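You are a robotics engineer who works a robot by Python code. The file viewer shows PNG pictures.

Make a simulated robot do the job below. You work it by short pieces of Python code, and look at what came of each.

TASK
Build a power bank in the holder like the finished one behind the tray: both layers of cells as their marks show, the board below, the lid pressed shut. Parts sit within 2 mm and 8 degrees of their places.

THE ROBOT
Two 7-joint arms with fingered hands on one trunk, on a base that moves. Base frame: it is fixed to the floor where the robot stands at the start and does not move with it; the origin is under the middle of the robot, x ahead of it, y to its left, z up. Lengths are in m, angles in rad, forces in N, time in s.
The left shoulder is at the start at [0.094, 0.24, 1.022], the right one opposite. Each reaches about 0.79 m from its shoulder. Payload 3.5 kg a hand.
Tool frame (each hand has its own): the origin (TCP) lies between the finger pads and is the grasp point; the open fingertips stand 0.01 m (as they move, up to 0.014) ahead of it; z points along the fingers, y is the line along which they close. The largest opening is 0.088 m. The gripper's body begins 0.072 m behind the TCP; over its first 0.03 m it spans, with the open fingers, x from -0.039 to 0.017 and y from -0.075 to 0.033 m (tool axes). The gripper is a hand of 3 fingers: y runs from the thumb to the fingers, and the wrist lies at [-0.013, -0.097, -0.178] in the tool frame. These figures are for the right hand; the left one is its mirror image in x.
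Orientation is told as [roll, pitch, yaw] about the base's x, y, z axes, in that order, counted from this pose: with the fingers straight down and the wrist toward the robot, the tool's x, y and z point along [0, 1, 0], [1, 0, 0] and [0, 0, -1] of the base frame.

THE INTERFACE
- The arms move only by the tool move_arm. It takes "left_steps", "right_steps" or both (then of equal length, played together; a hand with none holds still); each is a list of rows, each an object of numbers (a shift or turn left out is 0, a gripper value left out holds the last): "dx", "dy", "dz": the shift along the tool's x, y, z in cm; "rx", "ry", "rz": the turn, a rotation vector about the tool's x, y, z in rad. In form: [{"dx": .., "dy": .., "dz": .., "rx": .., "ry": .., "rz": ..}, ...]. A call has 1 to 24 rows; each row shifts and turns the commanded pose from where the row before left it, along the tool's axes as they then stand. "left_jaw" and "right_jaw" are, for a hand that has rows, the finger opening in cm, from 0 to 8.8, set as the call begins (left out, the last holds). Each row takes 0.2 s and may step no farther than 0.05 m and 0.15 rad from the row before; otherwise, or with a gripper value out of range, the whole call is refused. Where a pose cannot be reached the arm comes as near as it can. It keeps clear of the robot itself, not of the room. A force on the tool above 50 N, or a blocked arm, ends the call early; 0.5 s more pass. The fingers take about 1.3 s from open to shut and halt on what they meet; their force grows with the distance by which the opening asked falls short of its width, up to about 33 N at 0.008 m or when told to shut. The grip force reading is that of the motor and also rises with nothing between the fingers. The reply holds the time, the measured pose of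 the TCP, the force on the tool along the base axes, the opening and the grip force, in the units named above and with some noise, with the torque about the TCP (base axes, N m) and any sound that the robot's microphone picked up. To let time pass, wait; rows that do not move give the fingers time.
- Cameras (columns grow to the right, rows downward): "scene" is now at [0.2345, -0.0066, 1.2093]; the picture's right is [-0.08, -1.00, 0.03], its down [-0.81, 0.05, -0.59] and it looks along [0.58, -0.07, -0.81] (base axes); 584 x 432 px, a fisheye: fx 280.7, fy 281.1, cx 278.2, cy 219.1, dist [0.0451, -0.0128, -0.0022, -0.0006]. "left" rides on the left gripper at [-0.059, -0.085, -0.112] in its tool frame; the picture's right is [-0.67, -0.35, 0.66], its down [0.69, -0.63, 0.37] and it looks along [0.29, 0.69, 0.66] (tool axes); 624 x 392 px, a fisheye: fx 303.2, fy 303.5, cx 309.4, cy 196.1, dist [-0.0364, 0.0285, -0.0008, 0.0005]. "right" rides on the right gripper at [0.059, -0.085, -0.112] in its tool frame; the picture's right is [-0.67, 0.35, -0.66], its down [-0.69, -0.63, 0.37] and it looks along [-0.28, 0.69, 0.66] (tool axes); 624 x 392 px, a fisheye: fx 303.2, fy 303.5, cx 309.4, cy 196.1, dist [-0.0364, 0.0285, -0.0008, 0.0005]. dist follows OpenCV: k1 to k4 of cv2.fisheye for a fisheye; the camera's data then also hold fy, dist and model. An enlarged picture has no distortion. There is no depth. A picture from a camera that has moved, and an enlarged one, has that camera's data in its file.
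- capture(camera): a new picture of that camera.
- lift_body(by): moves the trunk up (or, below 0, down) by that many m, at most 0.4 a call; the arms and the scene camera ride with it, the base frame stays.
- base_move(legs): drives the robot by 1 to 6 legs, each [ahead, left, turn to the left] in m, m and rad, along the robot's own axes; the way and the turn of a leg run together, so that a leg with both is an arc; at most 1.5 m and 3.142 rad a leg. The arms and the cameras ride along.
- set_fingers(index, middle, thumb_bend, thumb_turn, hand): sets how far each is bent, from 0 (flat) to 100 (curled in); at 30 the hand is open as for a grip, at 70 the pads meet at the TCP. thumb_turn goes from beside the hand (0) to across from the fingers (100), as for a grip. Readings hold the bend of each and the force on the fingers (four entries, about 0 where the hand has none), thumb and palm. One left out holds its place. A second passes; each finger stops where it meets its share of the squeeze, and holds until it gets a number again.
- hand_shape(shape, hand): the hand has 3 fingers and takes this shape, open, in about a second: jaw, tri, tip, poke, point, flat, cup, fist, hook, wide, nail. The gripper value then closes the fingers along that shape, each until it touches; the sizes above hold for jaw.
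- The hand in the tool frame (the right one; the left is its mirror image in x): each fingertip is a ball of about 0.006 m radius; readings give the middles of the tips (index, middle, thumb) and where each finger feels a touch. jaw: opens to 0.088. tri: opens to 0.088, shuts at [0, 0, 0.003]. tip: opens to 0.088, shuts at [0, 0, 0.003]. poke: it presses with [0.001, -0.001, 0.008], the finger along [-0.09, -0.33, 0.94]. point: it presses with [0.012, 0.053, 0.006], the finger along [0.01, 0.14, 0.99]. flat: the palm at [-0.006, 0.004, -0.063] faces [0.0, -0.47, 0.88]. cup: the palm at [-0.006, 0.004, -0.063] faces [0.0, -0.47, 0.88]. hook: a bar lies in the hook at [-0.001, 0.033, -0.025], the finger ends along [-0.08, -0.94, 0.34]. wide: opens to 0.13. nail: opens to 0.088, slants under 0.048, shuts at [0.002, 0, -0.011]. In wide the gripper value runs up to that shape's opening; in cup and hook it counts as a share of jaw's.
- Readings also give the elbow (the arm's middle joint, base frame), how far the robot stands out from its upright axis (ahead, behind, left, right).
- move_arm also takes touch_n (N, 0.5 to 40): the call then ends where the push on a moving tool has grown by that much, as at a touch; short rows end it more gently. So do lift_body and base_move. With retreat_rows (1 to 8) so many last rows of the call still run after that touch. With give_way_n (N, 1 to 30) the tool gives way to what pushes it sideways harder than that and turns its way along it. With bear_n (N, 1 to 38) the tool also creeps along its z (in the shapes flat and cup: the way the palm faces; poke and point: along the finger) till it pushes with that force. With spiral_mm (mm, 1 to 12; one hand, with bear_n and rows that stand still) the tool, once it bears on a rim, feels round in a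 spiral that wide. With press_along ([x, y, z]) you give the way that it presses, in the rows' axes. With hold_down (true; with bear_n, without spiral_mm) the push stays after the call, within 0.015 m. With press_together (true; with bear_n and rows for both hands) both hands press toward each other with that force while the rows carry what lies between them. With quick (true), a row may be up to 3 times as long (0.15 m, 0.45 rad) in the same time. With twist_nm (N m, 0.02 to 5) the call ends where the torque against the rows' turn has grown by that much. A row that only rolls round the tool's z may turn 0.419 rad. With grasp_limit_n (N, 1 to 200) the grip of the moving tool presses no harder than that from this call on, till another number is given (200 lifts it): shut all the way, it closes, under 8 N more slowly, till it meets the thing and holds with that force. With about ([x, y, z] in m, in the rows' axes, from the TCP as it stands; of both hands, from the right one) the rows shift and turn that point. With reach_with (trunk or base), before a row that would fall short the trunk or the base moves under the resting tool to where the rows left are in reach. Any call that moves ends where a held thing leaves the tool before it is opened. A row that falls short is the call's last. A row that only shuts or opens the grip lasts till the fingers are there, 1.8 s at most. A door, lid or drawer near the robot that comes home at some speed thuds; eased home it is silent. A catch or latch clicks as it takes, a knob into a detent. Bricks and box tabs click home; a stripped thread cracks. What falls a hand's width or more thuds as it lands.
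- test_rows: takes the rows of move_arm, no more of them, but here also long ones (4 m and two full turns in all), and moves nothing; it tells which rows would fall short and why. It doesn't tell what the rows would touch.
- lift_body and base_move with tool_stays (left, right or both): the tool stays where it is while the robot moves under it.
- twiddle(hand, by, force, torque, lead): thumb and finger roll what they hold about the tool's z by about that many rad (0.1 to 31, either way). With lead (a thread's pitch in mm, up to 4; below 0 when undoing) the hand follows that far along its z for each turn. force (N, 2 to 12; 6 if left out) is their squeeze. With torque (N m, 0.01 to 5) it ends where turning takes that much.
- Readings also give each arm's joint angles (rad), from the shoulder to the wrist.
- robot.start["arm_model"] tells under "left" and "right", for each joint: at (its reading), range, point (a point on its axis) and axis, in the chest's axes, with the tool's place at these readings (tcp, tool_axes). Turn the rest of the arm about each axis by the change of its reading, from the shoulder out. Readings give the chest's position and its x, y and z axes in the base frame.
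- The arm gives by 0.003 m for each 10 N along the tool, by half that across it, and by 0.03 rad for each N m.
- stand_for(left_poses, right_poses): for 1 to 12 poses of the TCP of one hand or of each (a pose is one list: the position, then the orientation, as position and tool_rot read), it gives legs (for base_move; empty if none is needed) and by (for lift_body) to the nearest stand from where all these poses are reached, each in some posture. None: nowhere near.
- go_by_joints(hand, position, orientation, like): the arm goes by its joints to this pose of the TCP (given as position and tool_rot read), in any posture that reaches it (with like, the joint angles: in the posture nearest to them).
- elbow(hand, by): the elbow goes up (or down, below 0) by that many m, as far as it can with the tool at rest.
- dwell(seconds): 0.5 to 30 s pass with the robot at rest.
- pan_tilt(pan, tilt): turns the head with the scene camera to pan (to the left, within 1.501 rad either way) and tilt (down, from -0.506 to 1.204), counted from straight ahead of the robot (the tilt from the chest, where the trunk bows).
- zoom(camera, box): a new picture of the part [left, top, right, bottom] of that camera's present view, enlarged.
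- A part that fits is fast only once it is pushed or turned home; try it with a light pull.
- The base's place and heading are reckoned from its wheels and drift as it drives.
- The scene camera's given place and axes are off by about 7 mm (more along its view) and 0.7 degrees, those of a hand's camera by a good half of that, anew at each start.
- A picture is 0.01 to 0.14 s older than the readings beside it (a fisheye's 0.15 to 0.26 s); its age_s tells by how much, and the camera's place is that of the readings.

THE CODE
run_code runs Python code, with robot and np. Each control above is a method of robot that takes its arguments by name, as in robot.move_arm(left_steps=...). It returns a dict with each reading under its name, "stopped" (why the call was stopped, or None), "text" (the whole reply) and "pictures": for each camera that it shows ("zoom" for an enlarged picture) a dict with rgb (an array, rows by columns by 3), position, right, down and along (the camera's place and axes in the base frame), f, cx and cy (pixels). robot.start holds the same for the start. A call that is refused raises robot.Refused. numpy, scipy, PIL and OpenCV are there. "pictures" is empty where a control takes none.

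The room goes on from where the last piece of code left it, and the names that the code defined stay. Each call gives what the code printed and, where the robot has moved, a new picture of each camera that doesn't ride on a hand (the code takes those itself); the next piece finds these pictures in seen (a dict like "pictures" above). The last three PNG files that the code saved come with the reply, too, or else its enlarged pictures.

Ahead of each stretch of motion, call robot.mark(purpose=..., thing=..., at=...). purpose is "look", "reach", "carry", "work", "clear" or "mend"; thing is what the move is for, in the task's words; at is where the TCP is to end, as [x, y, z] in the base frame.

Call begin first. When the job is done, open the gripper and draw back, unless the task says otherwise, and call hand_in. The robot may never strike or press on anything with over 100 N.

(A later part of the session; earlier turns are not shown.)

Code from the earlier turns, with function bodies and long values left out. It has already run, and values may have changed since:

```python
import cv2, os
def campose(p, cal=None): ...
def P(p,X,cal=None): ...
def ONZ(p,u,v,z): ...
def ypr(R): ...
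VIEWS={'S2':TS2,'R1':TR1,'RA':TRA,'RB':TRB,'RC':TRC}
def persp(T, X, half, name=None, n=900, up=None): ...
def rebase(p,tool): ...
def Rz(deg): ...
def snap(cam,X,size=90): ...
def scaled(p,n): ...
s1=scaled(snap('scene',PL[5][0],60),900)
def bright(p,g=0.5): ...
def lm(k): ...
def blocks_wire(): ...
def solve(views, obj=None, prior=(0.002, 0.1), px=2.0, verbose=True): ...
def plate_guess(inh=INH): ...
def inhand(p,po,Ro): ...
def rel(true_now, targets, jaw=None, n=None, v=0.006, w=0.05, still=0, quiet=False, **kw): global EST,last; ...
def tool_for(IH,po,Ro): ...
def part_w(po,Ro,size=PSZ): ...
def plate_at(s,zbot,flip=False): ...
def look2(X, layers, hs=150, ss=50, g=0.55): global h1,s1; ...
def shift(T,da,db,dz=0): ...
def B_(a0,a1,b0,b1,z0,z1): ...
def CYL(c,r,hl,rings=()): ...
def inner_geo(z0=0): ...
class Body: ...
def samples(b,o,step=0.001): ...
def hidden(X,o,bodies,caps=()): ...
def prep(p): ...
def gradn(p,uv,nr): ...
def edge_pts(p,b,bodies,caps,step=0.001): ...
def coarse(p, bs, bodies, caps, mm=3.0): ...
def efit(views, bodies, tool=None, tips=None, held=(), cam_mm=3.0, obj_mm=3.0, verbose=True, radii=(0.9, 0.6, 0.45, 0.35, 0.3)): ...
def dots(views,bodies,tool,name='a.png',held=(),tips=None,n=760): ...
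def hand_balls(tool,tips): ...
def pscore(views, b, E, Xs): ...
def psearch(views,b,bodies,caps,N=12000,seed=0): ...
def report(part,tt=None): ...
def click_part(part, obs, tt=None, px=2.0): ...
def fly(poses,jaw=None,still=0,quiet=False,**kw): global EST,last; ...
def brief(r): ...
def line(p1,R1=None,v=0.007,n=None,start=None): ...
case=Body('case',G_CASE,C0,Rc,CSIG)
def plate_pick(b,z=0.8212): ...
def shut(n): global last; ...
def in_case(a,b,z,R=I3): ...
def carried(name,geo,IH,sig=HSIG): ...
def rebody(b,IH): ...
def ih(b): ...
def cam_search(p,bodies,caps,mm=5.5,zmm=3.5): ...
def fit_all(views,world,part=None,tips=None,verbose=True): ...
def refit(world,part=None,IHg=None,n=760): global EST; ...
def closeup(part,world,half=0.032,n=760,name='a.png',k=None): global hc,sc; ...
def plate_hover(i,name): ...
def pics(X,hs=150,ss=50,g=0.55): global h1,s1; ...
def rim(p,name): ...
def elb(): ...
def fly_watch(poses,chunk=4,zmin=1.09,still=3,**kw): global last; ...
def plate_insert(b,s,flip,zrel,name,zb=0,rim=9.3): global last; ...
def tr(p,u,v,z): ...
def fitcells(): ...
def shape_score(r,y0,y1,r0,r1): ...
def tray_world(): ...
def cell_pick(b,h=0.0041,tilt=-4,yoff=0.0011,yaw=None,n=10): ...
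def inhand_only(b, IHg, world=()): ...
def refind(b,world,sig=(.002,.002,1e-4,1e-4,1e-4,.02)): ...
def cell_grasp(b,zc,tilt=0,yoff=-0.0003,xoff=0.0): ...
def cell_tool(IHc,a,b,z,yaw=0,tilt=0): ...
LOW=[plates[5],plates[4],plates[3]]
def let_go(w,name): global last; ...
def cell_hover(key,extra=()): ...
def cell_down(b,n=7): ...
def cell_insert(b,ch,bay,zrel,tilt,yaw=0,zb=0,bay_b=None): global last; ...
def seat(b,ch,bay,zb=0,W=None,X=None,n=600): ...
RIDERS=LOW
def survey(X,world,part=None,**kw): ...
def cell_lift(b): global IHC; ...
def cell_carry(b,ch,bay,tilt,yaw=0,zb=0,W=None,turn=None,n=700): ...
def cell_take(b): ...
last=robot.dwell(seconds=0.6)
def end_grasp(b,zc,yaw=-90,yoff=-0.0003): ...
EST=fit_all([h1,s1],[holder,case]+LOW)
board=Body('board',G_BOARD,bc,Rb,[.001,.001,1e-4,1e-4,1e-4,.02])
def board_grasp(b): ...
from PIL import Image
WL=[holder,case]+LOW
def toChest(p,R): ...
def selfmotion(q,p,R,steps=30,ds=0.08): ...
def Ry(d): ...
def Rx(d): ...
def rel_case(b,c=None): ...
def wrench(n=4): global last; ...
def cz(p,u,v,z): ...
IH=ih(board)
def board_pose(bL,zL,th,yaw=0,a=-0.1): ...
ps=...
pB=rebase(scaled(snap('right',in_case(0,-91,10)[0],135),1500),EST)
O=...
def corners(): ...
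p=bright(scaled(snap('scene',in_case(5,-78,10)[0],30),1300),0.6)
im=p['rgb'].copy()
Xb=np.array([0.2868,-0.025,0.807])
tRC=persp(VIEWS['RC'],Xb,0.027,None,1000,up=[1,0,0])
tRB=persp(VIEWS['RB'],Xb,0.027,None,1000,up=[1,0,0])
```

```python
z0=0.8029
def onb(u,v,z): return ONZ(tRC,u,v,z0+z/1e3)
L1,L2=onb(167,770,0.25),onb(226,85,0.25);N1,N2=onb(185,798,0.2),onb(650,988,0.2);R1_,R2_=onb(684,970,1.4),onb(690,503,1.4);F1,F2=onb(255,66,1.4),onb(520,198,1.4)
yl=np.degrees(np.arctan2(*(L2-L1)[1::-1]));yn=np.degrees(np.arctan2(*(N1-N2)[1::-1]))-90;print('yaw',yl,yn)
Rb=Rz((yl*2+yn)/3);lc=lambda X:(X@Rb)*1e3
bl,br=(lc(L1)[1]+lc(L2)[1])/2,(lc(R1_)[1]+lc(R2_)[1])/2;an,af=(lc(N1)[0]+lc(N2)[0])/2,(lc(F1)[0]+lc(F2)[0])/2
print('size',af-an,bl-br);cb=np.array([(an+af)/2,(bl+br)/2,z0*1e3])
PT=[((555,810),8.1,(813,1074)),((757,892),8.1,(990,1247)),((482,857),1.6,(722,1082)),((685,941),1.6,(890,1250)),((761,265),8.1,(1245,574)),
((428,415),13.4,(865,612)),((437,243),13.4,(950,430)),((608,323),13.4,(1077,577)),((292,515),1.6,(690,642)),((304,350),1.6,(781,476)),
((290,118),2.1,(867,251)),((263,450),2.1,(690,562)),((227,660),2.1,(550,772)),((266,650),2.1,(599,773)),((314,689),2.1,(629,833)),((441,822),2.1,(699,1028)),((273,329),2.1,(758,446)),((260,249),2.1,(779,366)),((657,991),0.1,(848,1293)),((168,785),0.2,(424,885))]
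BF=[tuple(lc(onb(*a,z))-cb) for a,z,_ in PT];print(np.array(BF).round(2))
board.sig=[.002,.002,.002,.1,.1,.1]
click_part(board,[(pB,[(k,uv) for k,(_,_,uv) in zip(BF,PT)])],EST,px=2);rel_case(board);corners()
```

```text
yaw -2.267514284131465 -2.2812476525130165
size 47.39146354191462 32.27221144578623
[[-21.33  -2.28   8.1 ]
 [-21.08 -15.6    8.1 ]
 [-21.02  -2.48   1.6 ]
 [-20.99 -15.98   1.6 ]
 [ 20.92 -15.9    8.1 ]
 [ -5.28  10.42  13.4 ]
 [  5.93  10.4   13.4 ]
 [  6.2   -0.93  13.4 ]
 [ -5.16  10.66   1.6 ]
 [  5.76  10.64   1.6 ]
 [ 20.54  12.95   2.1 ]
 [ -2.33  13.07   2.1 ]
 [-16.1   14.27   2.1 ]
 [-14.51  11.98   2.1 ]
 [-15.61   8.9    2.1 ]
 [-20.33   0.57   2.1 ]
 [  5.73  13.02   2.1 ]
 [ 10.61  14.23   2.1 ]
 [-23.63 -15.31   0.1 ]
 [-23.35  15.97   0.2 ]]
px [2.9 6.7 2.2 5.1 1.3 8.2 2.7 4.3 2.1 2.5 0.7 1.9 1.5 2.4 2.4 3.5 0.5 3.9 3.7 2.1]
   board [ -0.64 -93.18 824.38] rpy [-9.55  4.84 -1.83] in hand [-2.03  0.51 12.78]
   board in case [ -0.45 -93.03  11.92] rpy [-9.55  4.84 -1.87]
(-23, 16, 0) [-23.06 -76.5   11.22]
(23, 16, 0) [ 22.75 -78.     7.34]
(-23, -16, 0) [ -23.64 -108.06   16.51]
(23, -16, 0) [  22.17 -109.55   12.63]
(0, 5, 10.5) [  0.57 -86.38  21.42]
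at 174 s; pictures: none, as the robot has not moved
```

```python
board.geo[0]=B_(-23.6,23.6,-16.05,16.05,0,1.6)
IH=ih(board);pRef=pB;uvRef=np.array([uv for _,_,uv in PT],float)
def track(b,IHg,pRef,uvRef,KP,IHref,size=135,n=1500,verbose=True):
    # follows the clicked points from the reference picture into a new one, and solves the pose
    rebody(b,IHg);p=rebase(scaled(snap('right',b.p,size),n),EST)
    # the reference seen as from this zoom (same camera, pure rotation)
    def K(p): return np.array([[p['f'],0,p['cx']],[0,p['f'],p['cy']],[0,0,1.]])
    Ra=pRef['tool'][1].T@campose(pRef)[1];Rb_=p['tool'][1].T@campose(p)[1]
    return p
def board_pose(bL,zL,th,yaw=0,a=-0.1,pitch=0):
    R=Rz(yaw)@Ry(pitch)@Rx(th);c=np.array([a,bL,zL])-R@np.array([0,16,0]);return in_case(*c,R)
t=tool_for(IH,*board_pose(-75.9,9.6,-9.5,0,-0.1,2.6));print(t[0]*1e3,ypr(t[1]))
fly(line(*t,n=3),still=3,touch_n=2.5);print(last['right_joint angles'],last['right_fingertips'])
rebody(board,IH);board.use=False;board.sig=None
survey(in_case(0,-85,8)[0],WL+[board],None,hs=190,ss=46,n=800);rebody(board,IH);rel_case(board)
def lk(pRef,uvRef,p,guess):
    g0=cv2.cvtColor(bright(pRef,0.6)['rgb'],cv2.COLOR_RGB2GRAY);g1=cv2.cvtColor(bright(p,0.6)['rgb'],cv2.COLOR_RGB2GRAY);out=[]
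    for (u,v),(gu,gv) in zip(uvRef,guess):
        u,v,gu,gv=int(u),int(v),int(round(gu)),int(round(gv));T=g0[v-18:v+19,u-18:u+19];S=g1[gv-48:gv+49,gu-48:gu+49]
        r=cv2.matchTemplate(S,T,cv2.TM_CCOEFF_NORMED);j,i=np.unravel_index(r.argmax(),r.shape);out.append((gu-30+i,gv-30+j,r.max()))
    return np.array(out)
def track_board():
    global pB
    pB=rebase(scaled(snap('right',board.p,135),1500),EST)
    g=P(pB,np.array(BF)/1e3@board.R.T+board.p);o=lk(pRef,uvRef,pB,g);ok=o[:,2]>0.8;print(ok.sum(),'points')
    board.sig=[.001,.001,.001,.1,.1,.1];click_part(board,[(pB,[(k,uv[:2]) for k,uv,y in zip(BF,o,ok) if y])],EST,px=2);rel_case(board);board.sig=None
    for k in((-23.6,16,0),(23.6,16,0),(-23.6,-16,0),(23.6,-16,0)): print(k,(case.R.T@(board.p+board.R@np.array(k)/1e3-case.p)*1e3).round(2))
    im=bright(pB,0.6)['rgb'].copy()
    for u,v,s_ in o[ok]: cv2.circle(im,(int(u),int(v)),3,(255,255,0),-1)
    for a in(-24.3,24.1):
        for b_,z in((-74.73,8.9),(-80,9.3),(-90,9.3),(-100,9.3),(-107.88,9.3)):
            qq=P(pB,in_case(a,b_,z)[0]);cv2.circle(im,(int(qq[0]),int(qq[1])),3,(0,128,255),-1)
    Image.fromarray(im).save('a.png')
track_board()
```

```text
[ -8.8056 -66.9903 836.293 ] [  1.5901   0.8017 -17.3586]
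t 175.8 read [ -8.6 -66.8 836. ] [  1.7   0.3 -17.2] est [ -8.8 -67.  836.3] F [ 0.3 -0.2 -0.3] w 0.0107 g 10.6 ff [8.0, 0.1, 0.1, 0.1, 7.9, 0.0] 
   > right_mean force: [0.2, 0.18, 0.01]
   > right_touch: [[0.0009, 0.008, 0.0026], -, [0.0009, -0.0048, 0.0022]]
   > stops so far: 1
[2.482, 0.998, -2.297, 2.485, -2.595, 1.426, -1.587] [[0.001, 0.0116, 0.003], [-0.0073, -0.0028, -0.0485], [0.0004, -0.0092, 0.0027]]
coarse [ 0.4 -0.2 -1.8]
tool off [ 0.1 -0.3 -0.  -3.2 -8.6 -3.5] true [ -8.5 -67.4 834.2] [  1.39   0.31 -17.55]
   [('right', 'holder', 164, 175, 0.07), ('right', 'case', 484, 537, 0.08), ('scene', 'holder', 37, 68, 0.15), ('scene', 'case', 419, 587, 0.15)]
   case [ -0.34   0.04 812.46] rpy [-0.   -0.    0.16] sd [0.12 0.12 0.01] [0.   0.   0.08]
   true-read [ 0.1 -0.6 -1.8]
   board in case [  0.3  -92.3   10.16] rpy [-9.69  2.11 -0.33]
14 points
px [2.8 7.  1.7 4.1 0.6 9.1 1.6 5.1 2.8 1.8 1.1 0.9 2.8 3.4]
   board [  0.18 -92.23 822.79] rpy [-9.48  2.28  0.04] in hand [-2.05  0.46 12.61]
   board in case [  0.26 -92.27  10.33] rpy [-9.48  2.28 -0.12]
(-23.6, 16, 0) [-23.39 -76.44   8.64]
(23.6, 16, 0) [ 23.77 -76.54   6.76]
(-23.6, -16, 0) [ -23.25 -108.01   13.91]
(23.6, -16, 0) [  23.91 -108.1    12.03]
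at 176 s; pictures: scene, a.png
```

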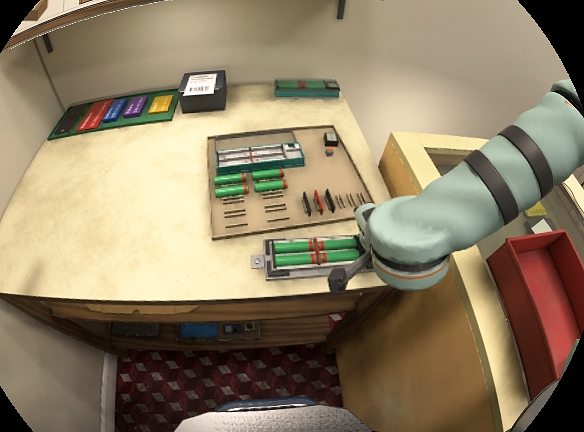

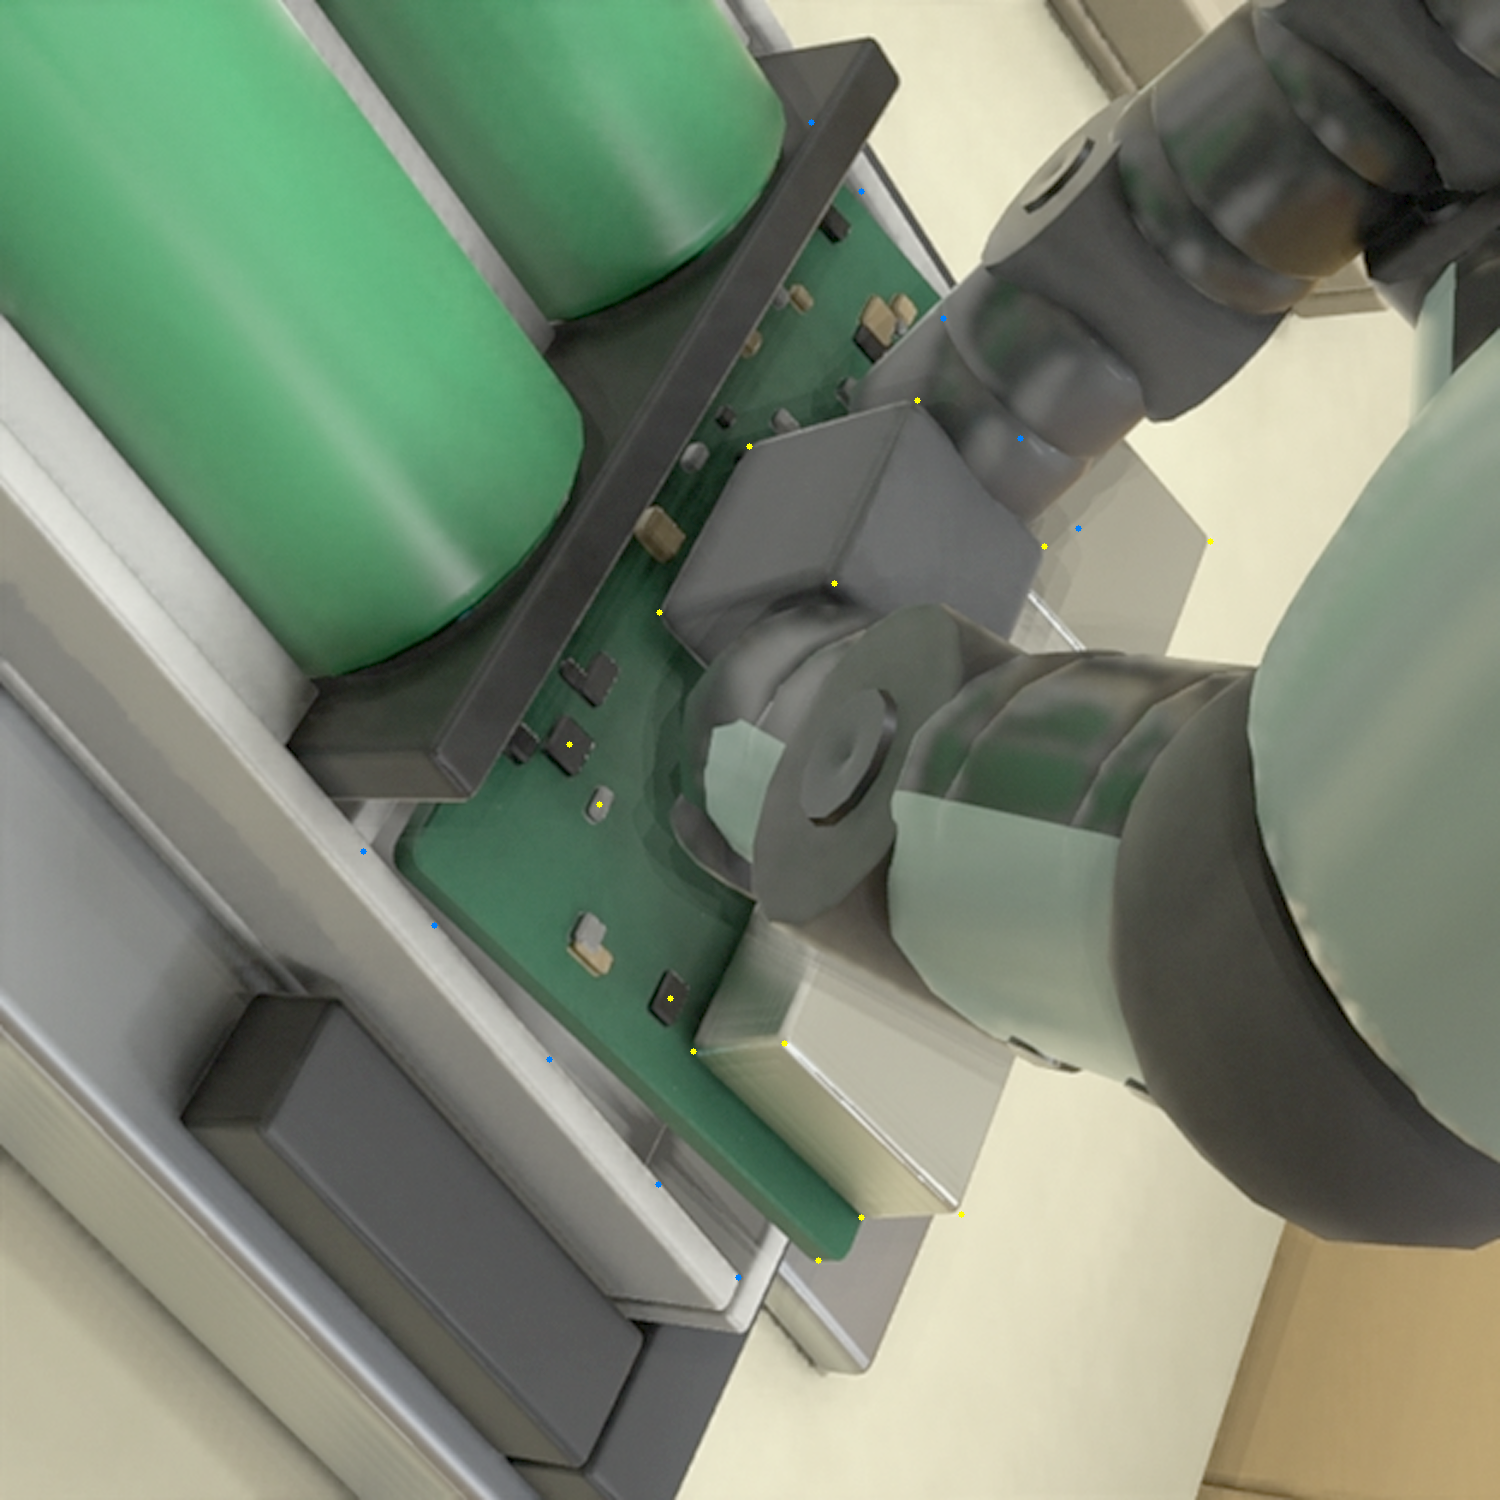

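```python
IH=ih(board)
t1=shift(EST,-0.25,1.3,-1.2);t2=shift(t1,0,0.1,-5.0)
fly(line(*t1,n=2)+line(*t2,n=5,start=t1),still=3,touch_n=2.5);print(last['right_joint angles'],last['right_fingertips'])
rebody(board,IH);survey(in_case(0,-85,8)[0],WL+[board],None,hs=190,ss=46,n=800);rebody(board,IH);rel_case(board)
track_board()
```

```text
t 178.0 read [ -9.4 -65.8 831.3] [  1.7   0.3 -17.2] est [ -8.8 -66.  828. ] F [ 0.1 -0.3 -0.2] w 0.0107 g 10.1 ff [8.1, 0.1, 0.0, 0.1, 7.8, 0.1] 
   > right_mean force: [0.42, -0.31, 0.17]
   > right_touch: [[0.0012, 0.008, 0.0035], -, [0.001, -0.0035, 0.0027]]
   > stops so far: 1
[2.464, 0.981, -2.297, 2.482, -2.615, 1.431, -1.567] [[0.001, 0.0116, 0.003], [-0.0073, -0.0028, -0.0485], [0.0004, -0.0092, 0.0027]]
coarse [ 0.2 -0.2 -0.5]
tool off [ 0.5 -0.8 -0.7 -2.2 -5.5 -0.1] true [ -8.5 -67.  827.9] [  1.38   0.   -17.68]
   [('right', 'holder', 157, 165, 0.16), ('right', 'case', 494, 533, 0.07), ('scene', 'holder', 17, 27, 0.1), ('scene', 'case', 421, 558, 0.17)]
   case [ -0.49   0.02 812.46] rpy [-0.   -0.    0.26] sd [0.14 0.14 0.01] [0.   0.   0.08]
   true-read [ 0.9 -1.2 -3.4]
   board in case [  0.33 -91.95   4.06] rpy [-9.61  1.97 -0.23]
9 points
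px [ 3.2  1.8  4.5  2.8 13.   1.7  5.4 31.8  3.8]
   board [  0.02 -91.98 817.07] rpy [-11.23   2.14  -0.35] in hand [-2.27  0.22 12.1 ]
   board in case [  0.09 -92.01   4.61] rpy [-11.23   2.14  -0.61]
(-23.6, 16, 0) [-23.45 -76.06   2.38]
(23.6, 16, 0) [ 23.72 -76.56   0.62]
(-23.6, -16, 0) [ -23.55 -107.45    8.61]
(23.6, -16, 0) [  23.62 -107.95    6.85]
at 178 s; pictures: scene, a.png
```

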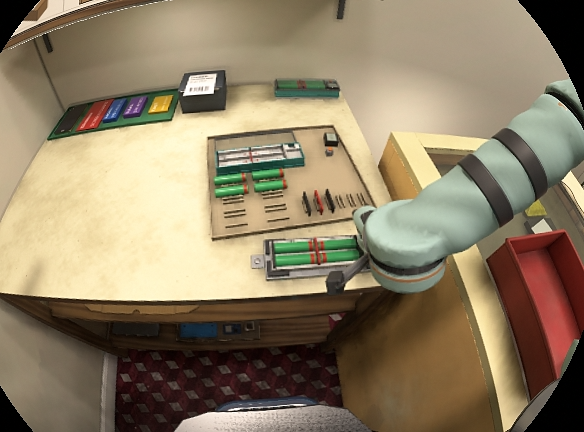

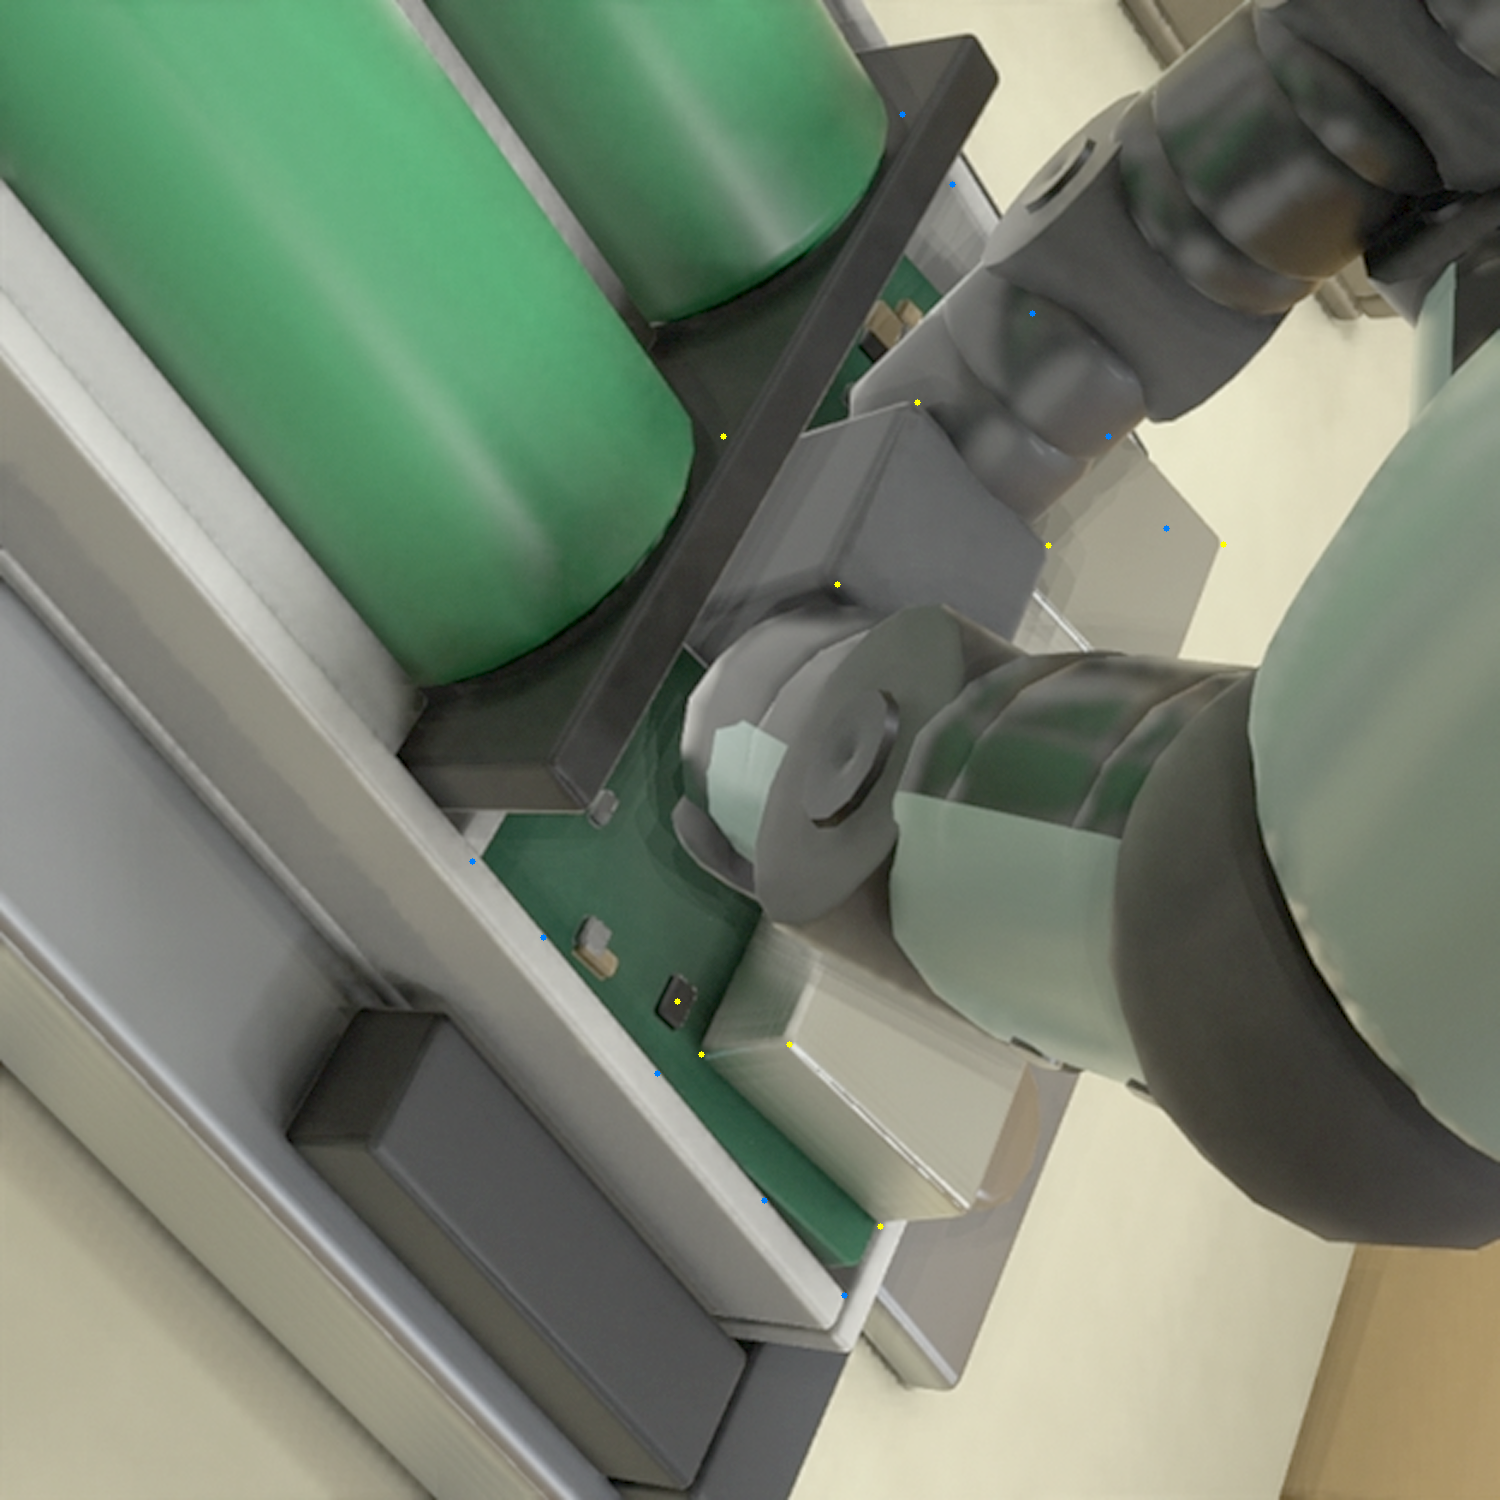

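```python
IH=ih(board)
t=tool_for(IH,*board_pose(-75.7,1.3,-4.0,-0.2,0.0,2.0));print(t[0]*1e3,ypr(t[1]))
fly(line(*t,n=4),still=3,touch_n=2.5);print(last['right_joint angles'],last['right_fingertips'])
rebody(board,IH);survey(in_case(0,-85,8)[0],WL+[board],None,hs=190,ss=46,n=800);rebody(board,IH);rel_case(board)
track_board()
```

```text
[ -8.6024 -68.1022 826.352 ] [  1.5171  -0.2278 -10.4601]
t 179.6 read [ -9.1 -66.  827.6] [  2.1   0.1 -10. ] est [ -8.6 -68.1 826.4] F [ 0.4 -0.1 -1.4] w 0.0106 g 9.4 ff [8.1, 0.1, 0.0, 0.0, 7.8, 0.1] 
   > right_mean force: [0.14, -0.29, -0.35]
   > right_touch: [[0.0005, 0.0081, 0.0032], -, [0.001, -0.0035, 0.0016]]
   > stops so far: 1
[2.431, 1.112, -2.304, 2.513, -2.684, 1.34, -1.532] [[0.001, 0.0116, 0.003], [-0.0073, -0.0028, -0.0485], [0.0004, -0.0092, 0.0027]]
coarse [ 0.1 -0.7 -0. ]
tool off [ 0.1 -0.1 -0.2  1.8 -0.8  5.9] true [ -8.4 -68.2 825.6] [  1.85  -0.27 -10.36]
   [('right', 'holder', 187, 198, 0.11), ('right', 'case', 477, 517, 0.08), ('scene', 'holder', 45, 119, 0.08), ('scene', 'case', 546, 624, 0.17)]
   case [ -0.5    0.3  812.46] rpy [-0.   -0.    0.16] sd [0.12 0.1  0.01] [0.   0.   0.07]
   true-read [ 0.6 -2.2 -2. ]
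   board in case [  0.35 -92.06   1.69] rpy [-3.9   1.95  0.24]
6 points
px [1.6 2.2 7.7 2.9 8.2 1.9]
   board [  1.76 -92.45 812.93] rpy [-2.96 -1.23  1.95] in hand [-2.76  1.85 13.43]
   board in case [  2.   -92.75   0.48] rpy [-2.96 -1.23  1.79]
(-23.6, 16, 0) [-22.06 -77.52  -0.86]
(23.6, 16, 0) [ 25.1  -76.04   0.15]
(-23.6, -16, 0) [ -21.1  -109.46    0.8 ]
(23.6, -16, 0) [  26.07 -107.99    1.81]
at 180 s; pictures: scene, a.png
```

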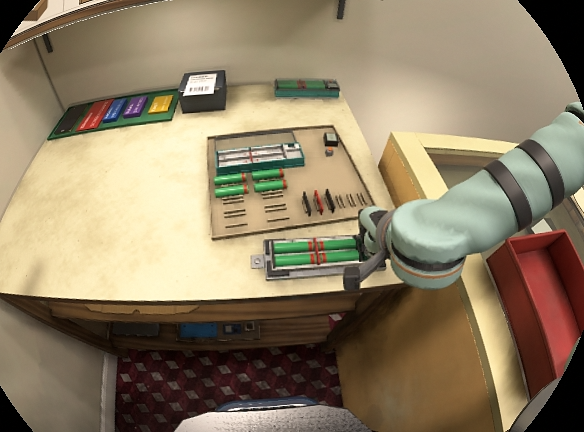

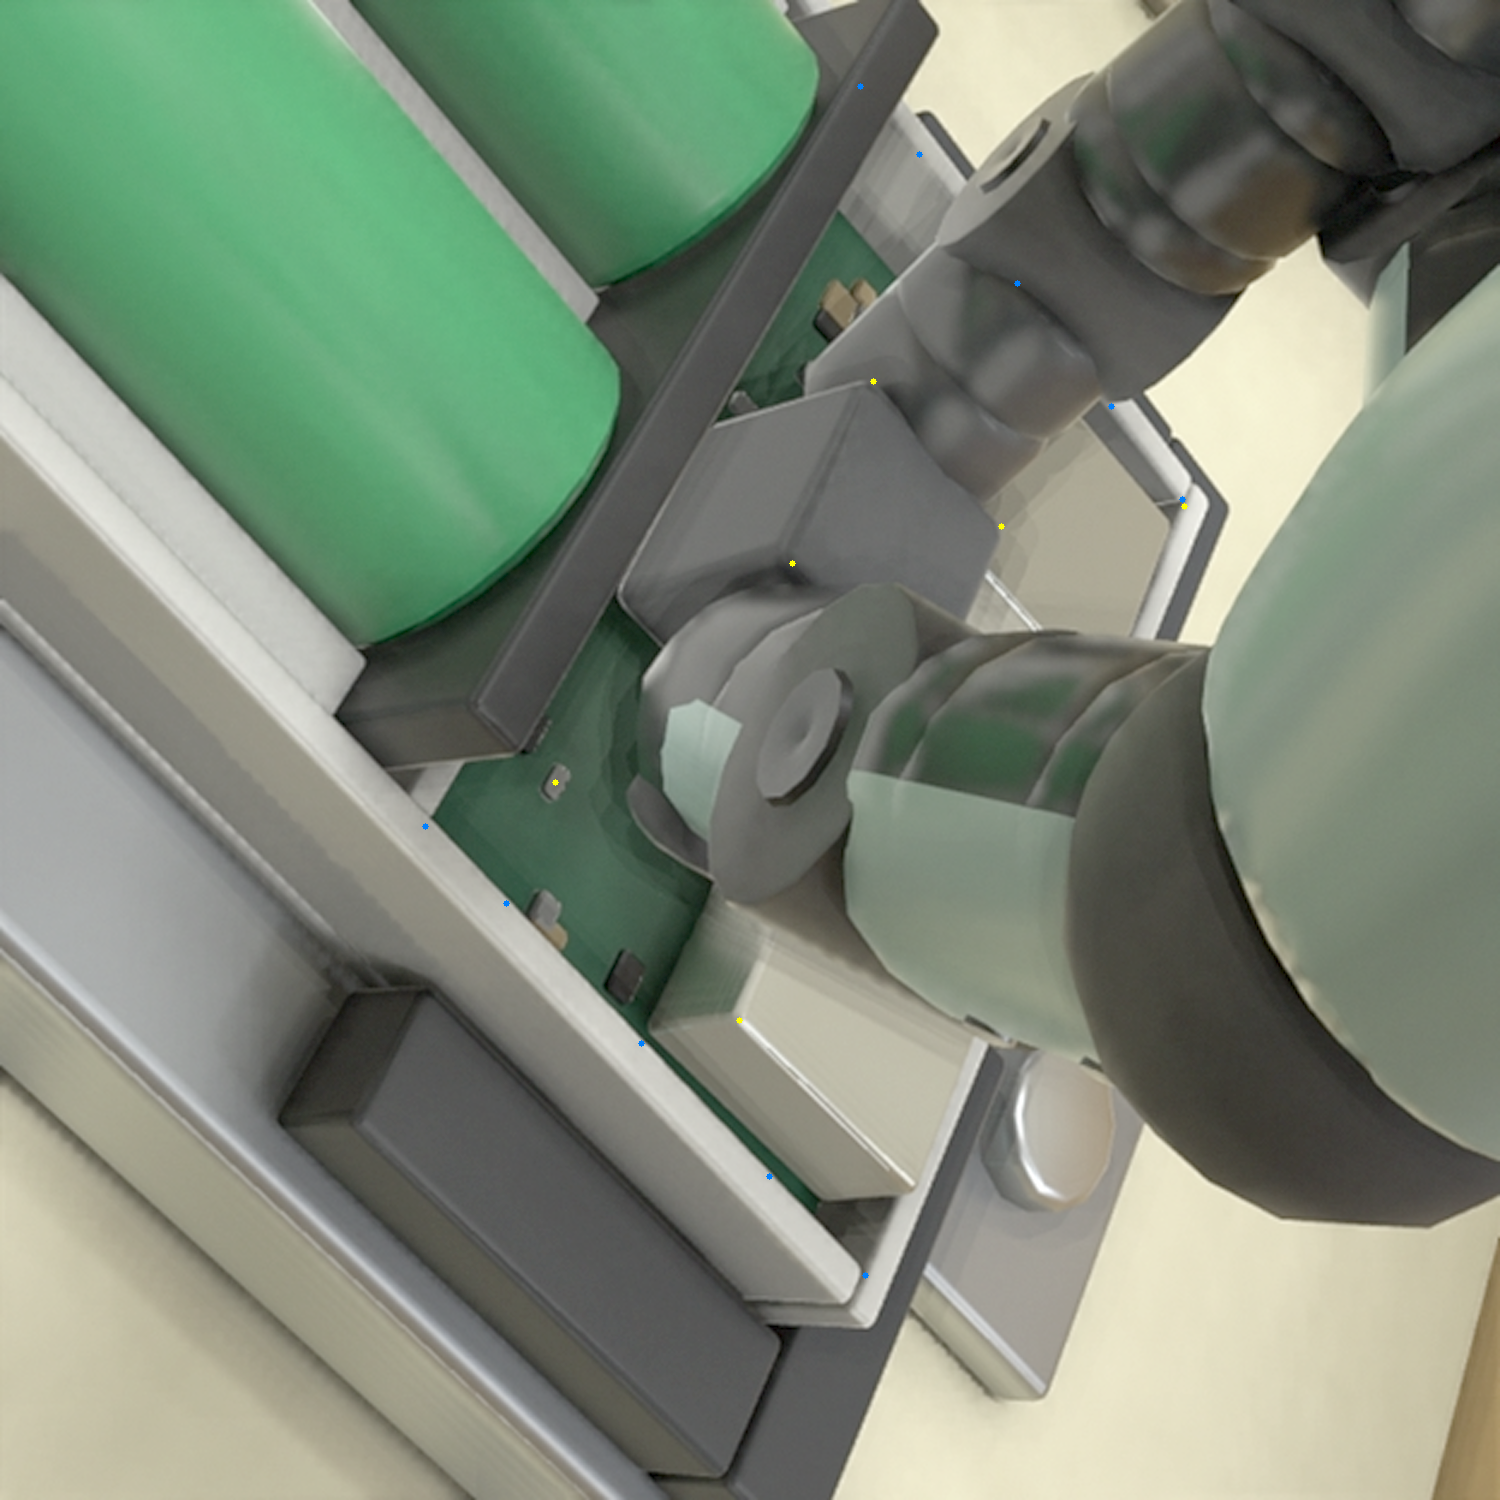

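```python
let_go(2.0,'board')
board.p,board.R=in_case(-0.1,-91.4,0);board.sig=None;board.use=False
survey(in_case(0,-85,8)[0],WL+[board],None,hs=170,ss=46,n=900)
```

```text
t 181.1 read [ -9.1 -66.  827.7] [  2.1   0.1 -10. ] est [ -8.4 -68.2 825.6] F [-0.4  0.4 -0.1] w 0.0203 g 0.0 ff [0.1, 0.1, 0.0, 0.1, 0.2, 0.0] 
   > right_mean force: [0.14, 0.21, -0.22]
   > stops so far: 1
coarse [-0.1 -0.2  0.3]
tool off [ 0.1  0.  -0.2  1.3  0.7  2.4] true [ -8.5 -68.  825.7] [  1.99  -0.24 -10.28]
   [('right', 'holder', 189, 199, 0.09), ('right', 'case', 432, 477, 0.06), ('scene', 'holder', 46, 125, 0.09), ('scene', 'case', 546, 621, 0.17)]
   case [ -0.53   0.38 812.46] rpy [-0.   -0.    0.17] sd [0.11 0.08 0.01] [0.   0.   0.07]
   true-read [ 0.7 -2.1 -2. ]
at 181 s; pictures: scene, a.png
```

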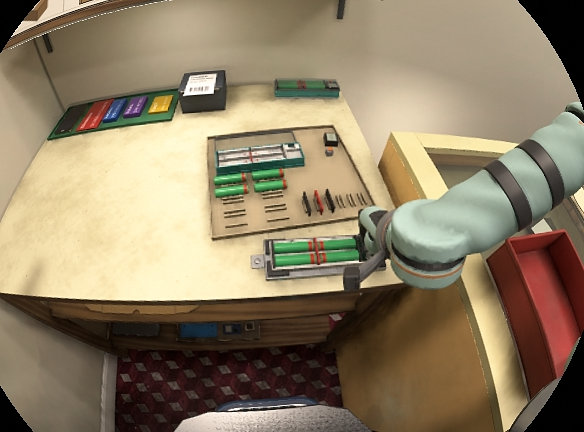

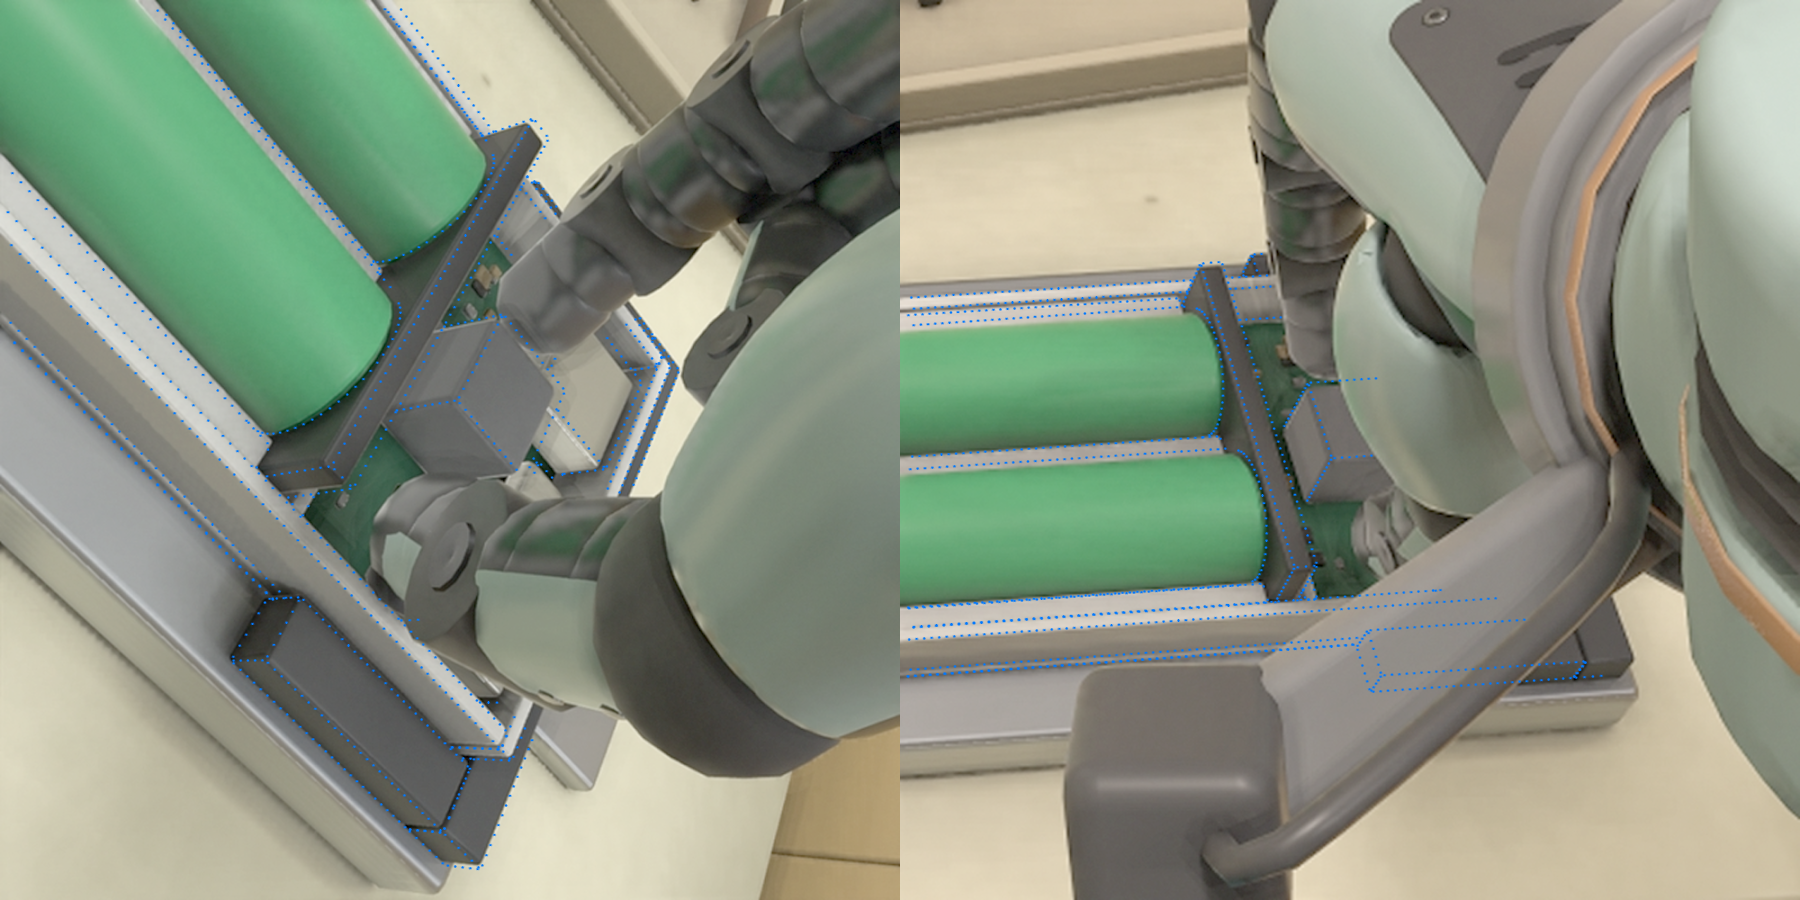

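```python
LOW.append(board); 
if board not in RIDERS: RIDERS.append(board)
print(RIDERS is LOW,[b.name for b in LOW])
Xf=np.array([0.227,0.10,0.818])
fS=persp(VIEWS['S2'],Xf,0.115,None,1500,up=[1,0,0]);fB=persp(VIEWS['RB'],Xf,0.115,None,1500,up=[1,0,0]);fC=persp(VIEWS['RC'],Xf,0.125,None,1500,up=[1,0,0])
Image.fromarray(np.concatenate([bright(f_,0.7)['rgb'][400:1100] for f_ in (fS,fB,fC)],0)).save('a.png')
```

```text
True ['p6', 'p5', 'p4', 'c1R', 'c1L', 'c2R', 'c2L', 'board']
at 181 s; pictures: none, as the robot has not moved
```

View /workdir/runs/start0/a.png

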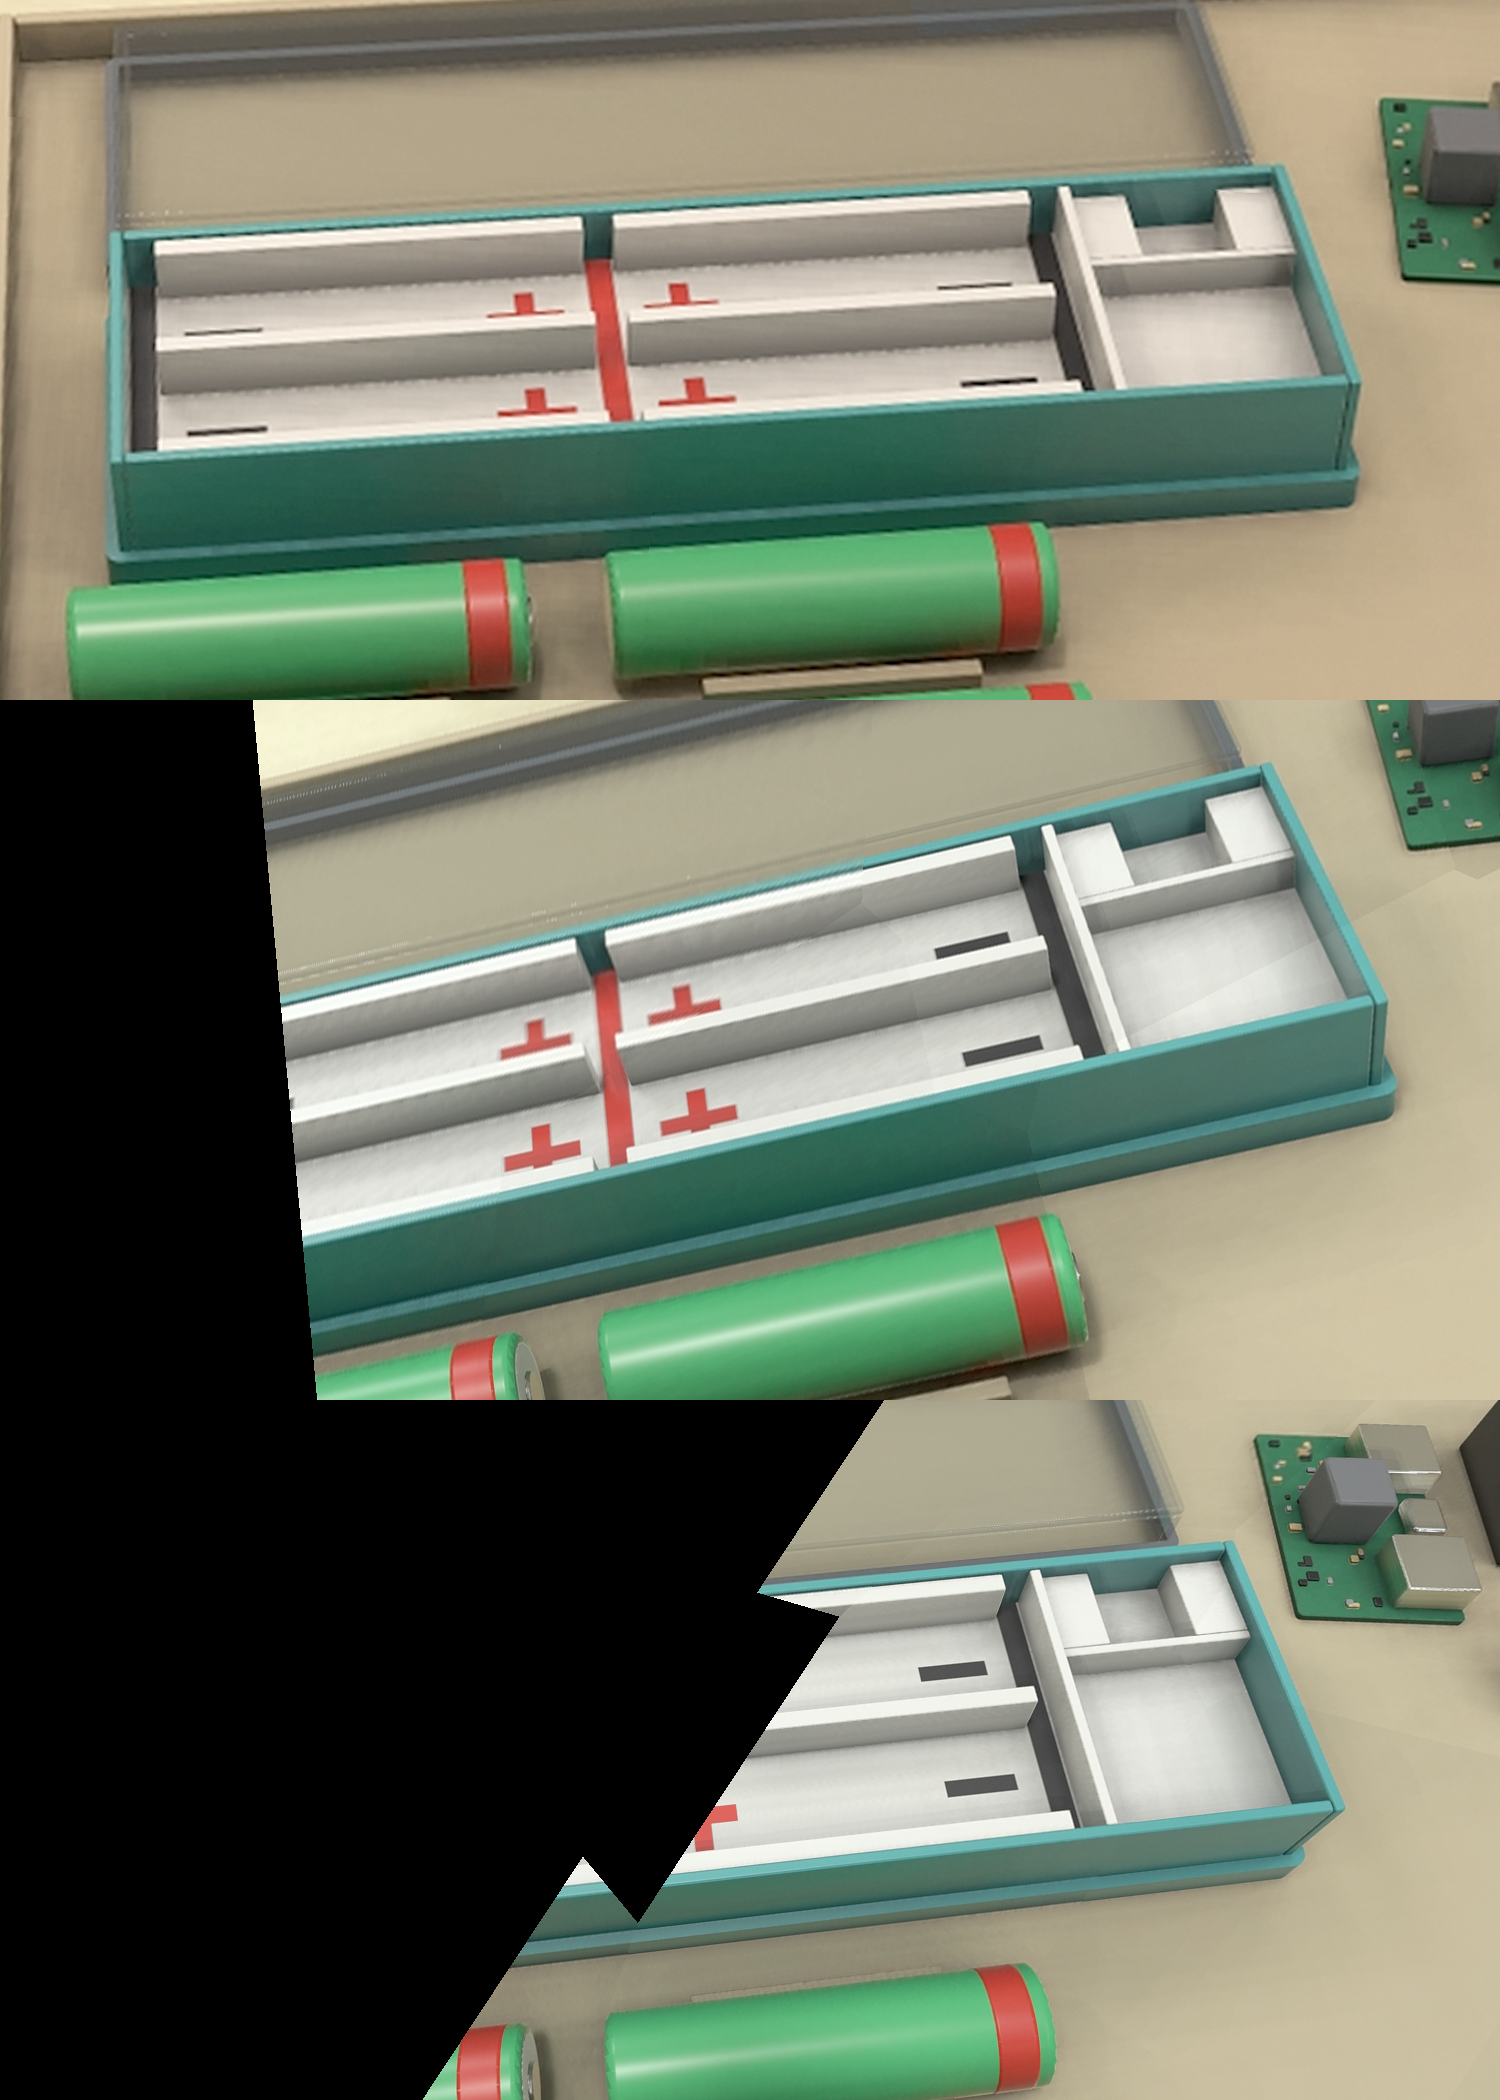

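```python
Xe=np.array([0.240,0.030,0.818])
eS=persp(VIEWS['S2'],Xe,0.042,None,1000,up=[1,0,0]);eB=persp(VIEWS['RB'],Xe,0.042,None,1000,up=[1,0,0]);eC=persp(VIEWS['RC'],Xe,0.042,None,1000,up=[1,0,0])
Image.fromarray(np.concatenate([bright(f_,0.8)['rgb'] for f_ in (eB,eC)],1)).save('b.png')
Image.fromarray(bright(eS,0.8)['rgb']).save('c.png')
```

```text
at 181 s; pictures: b.png, c.png
```

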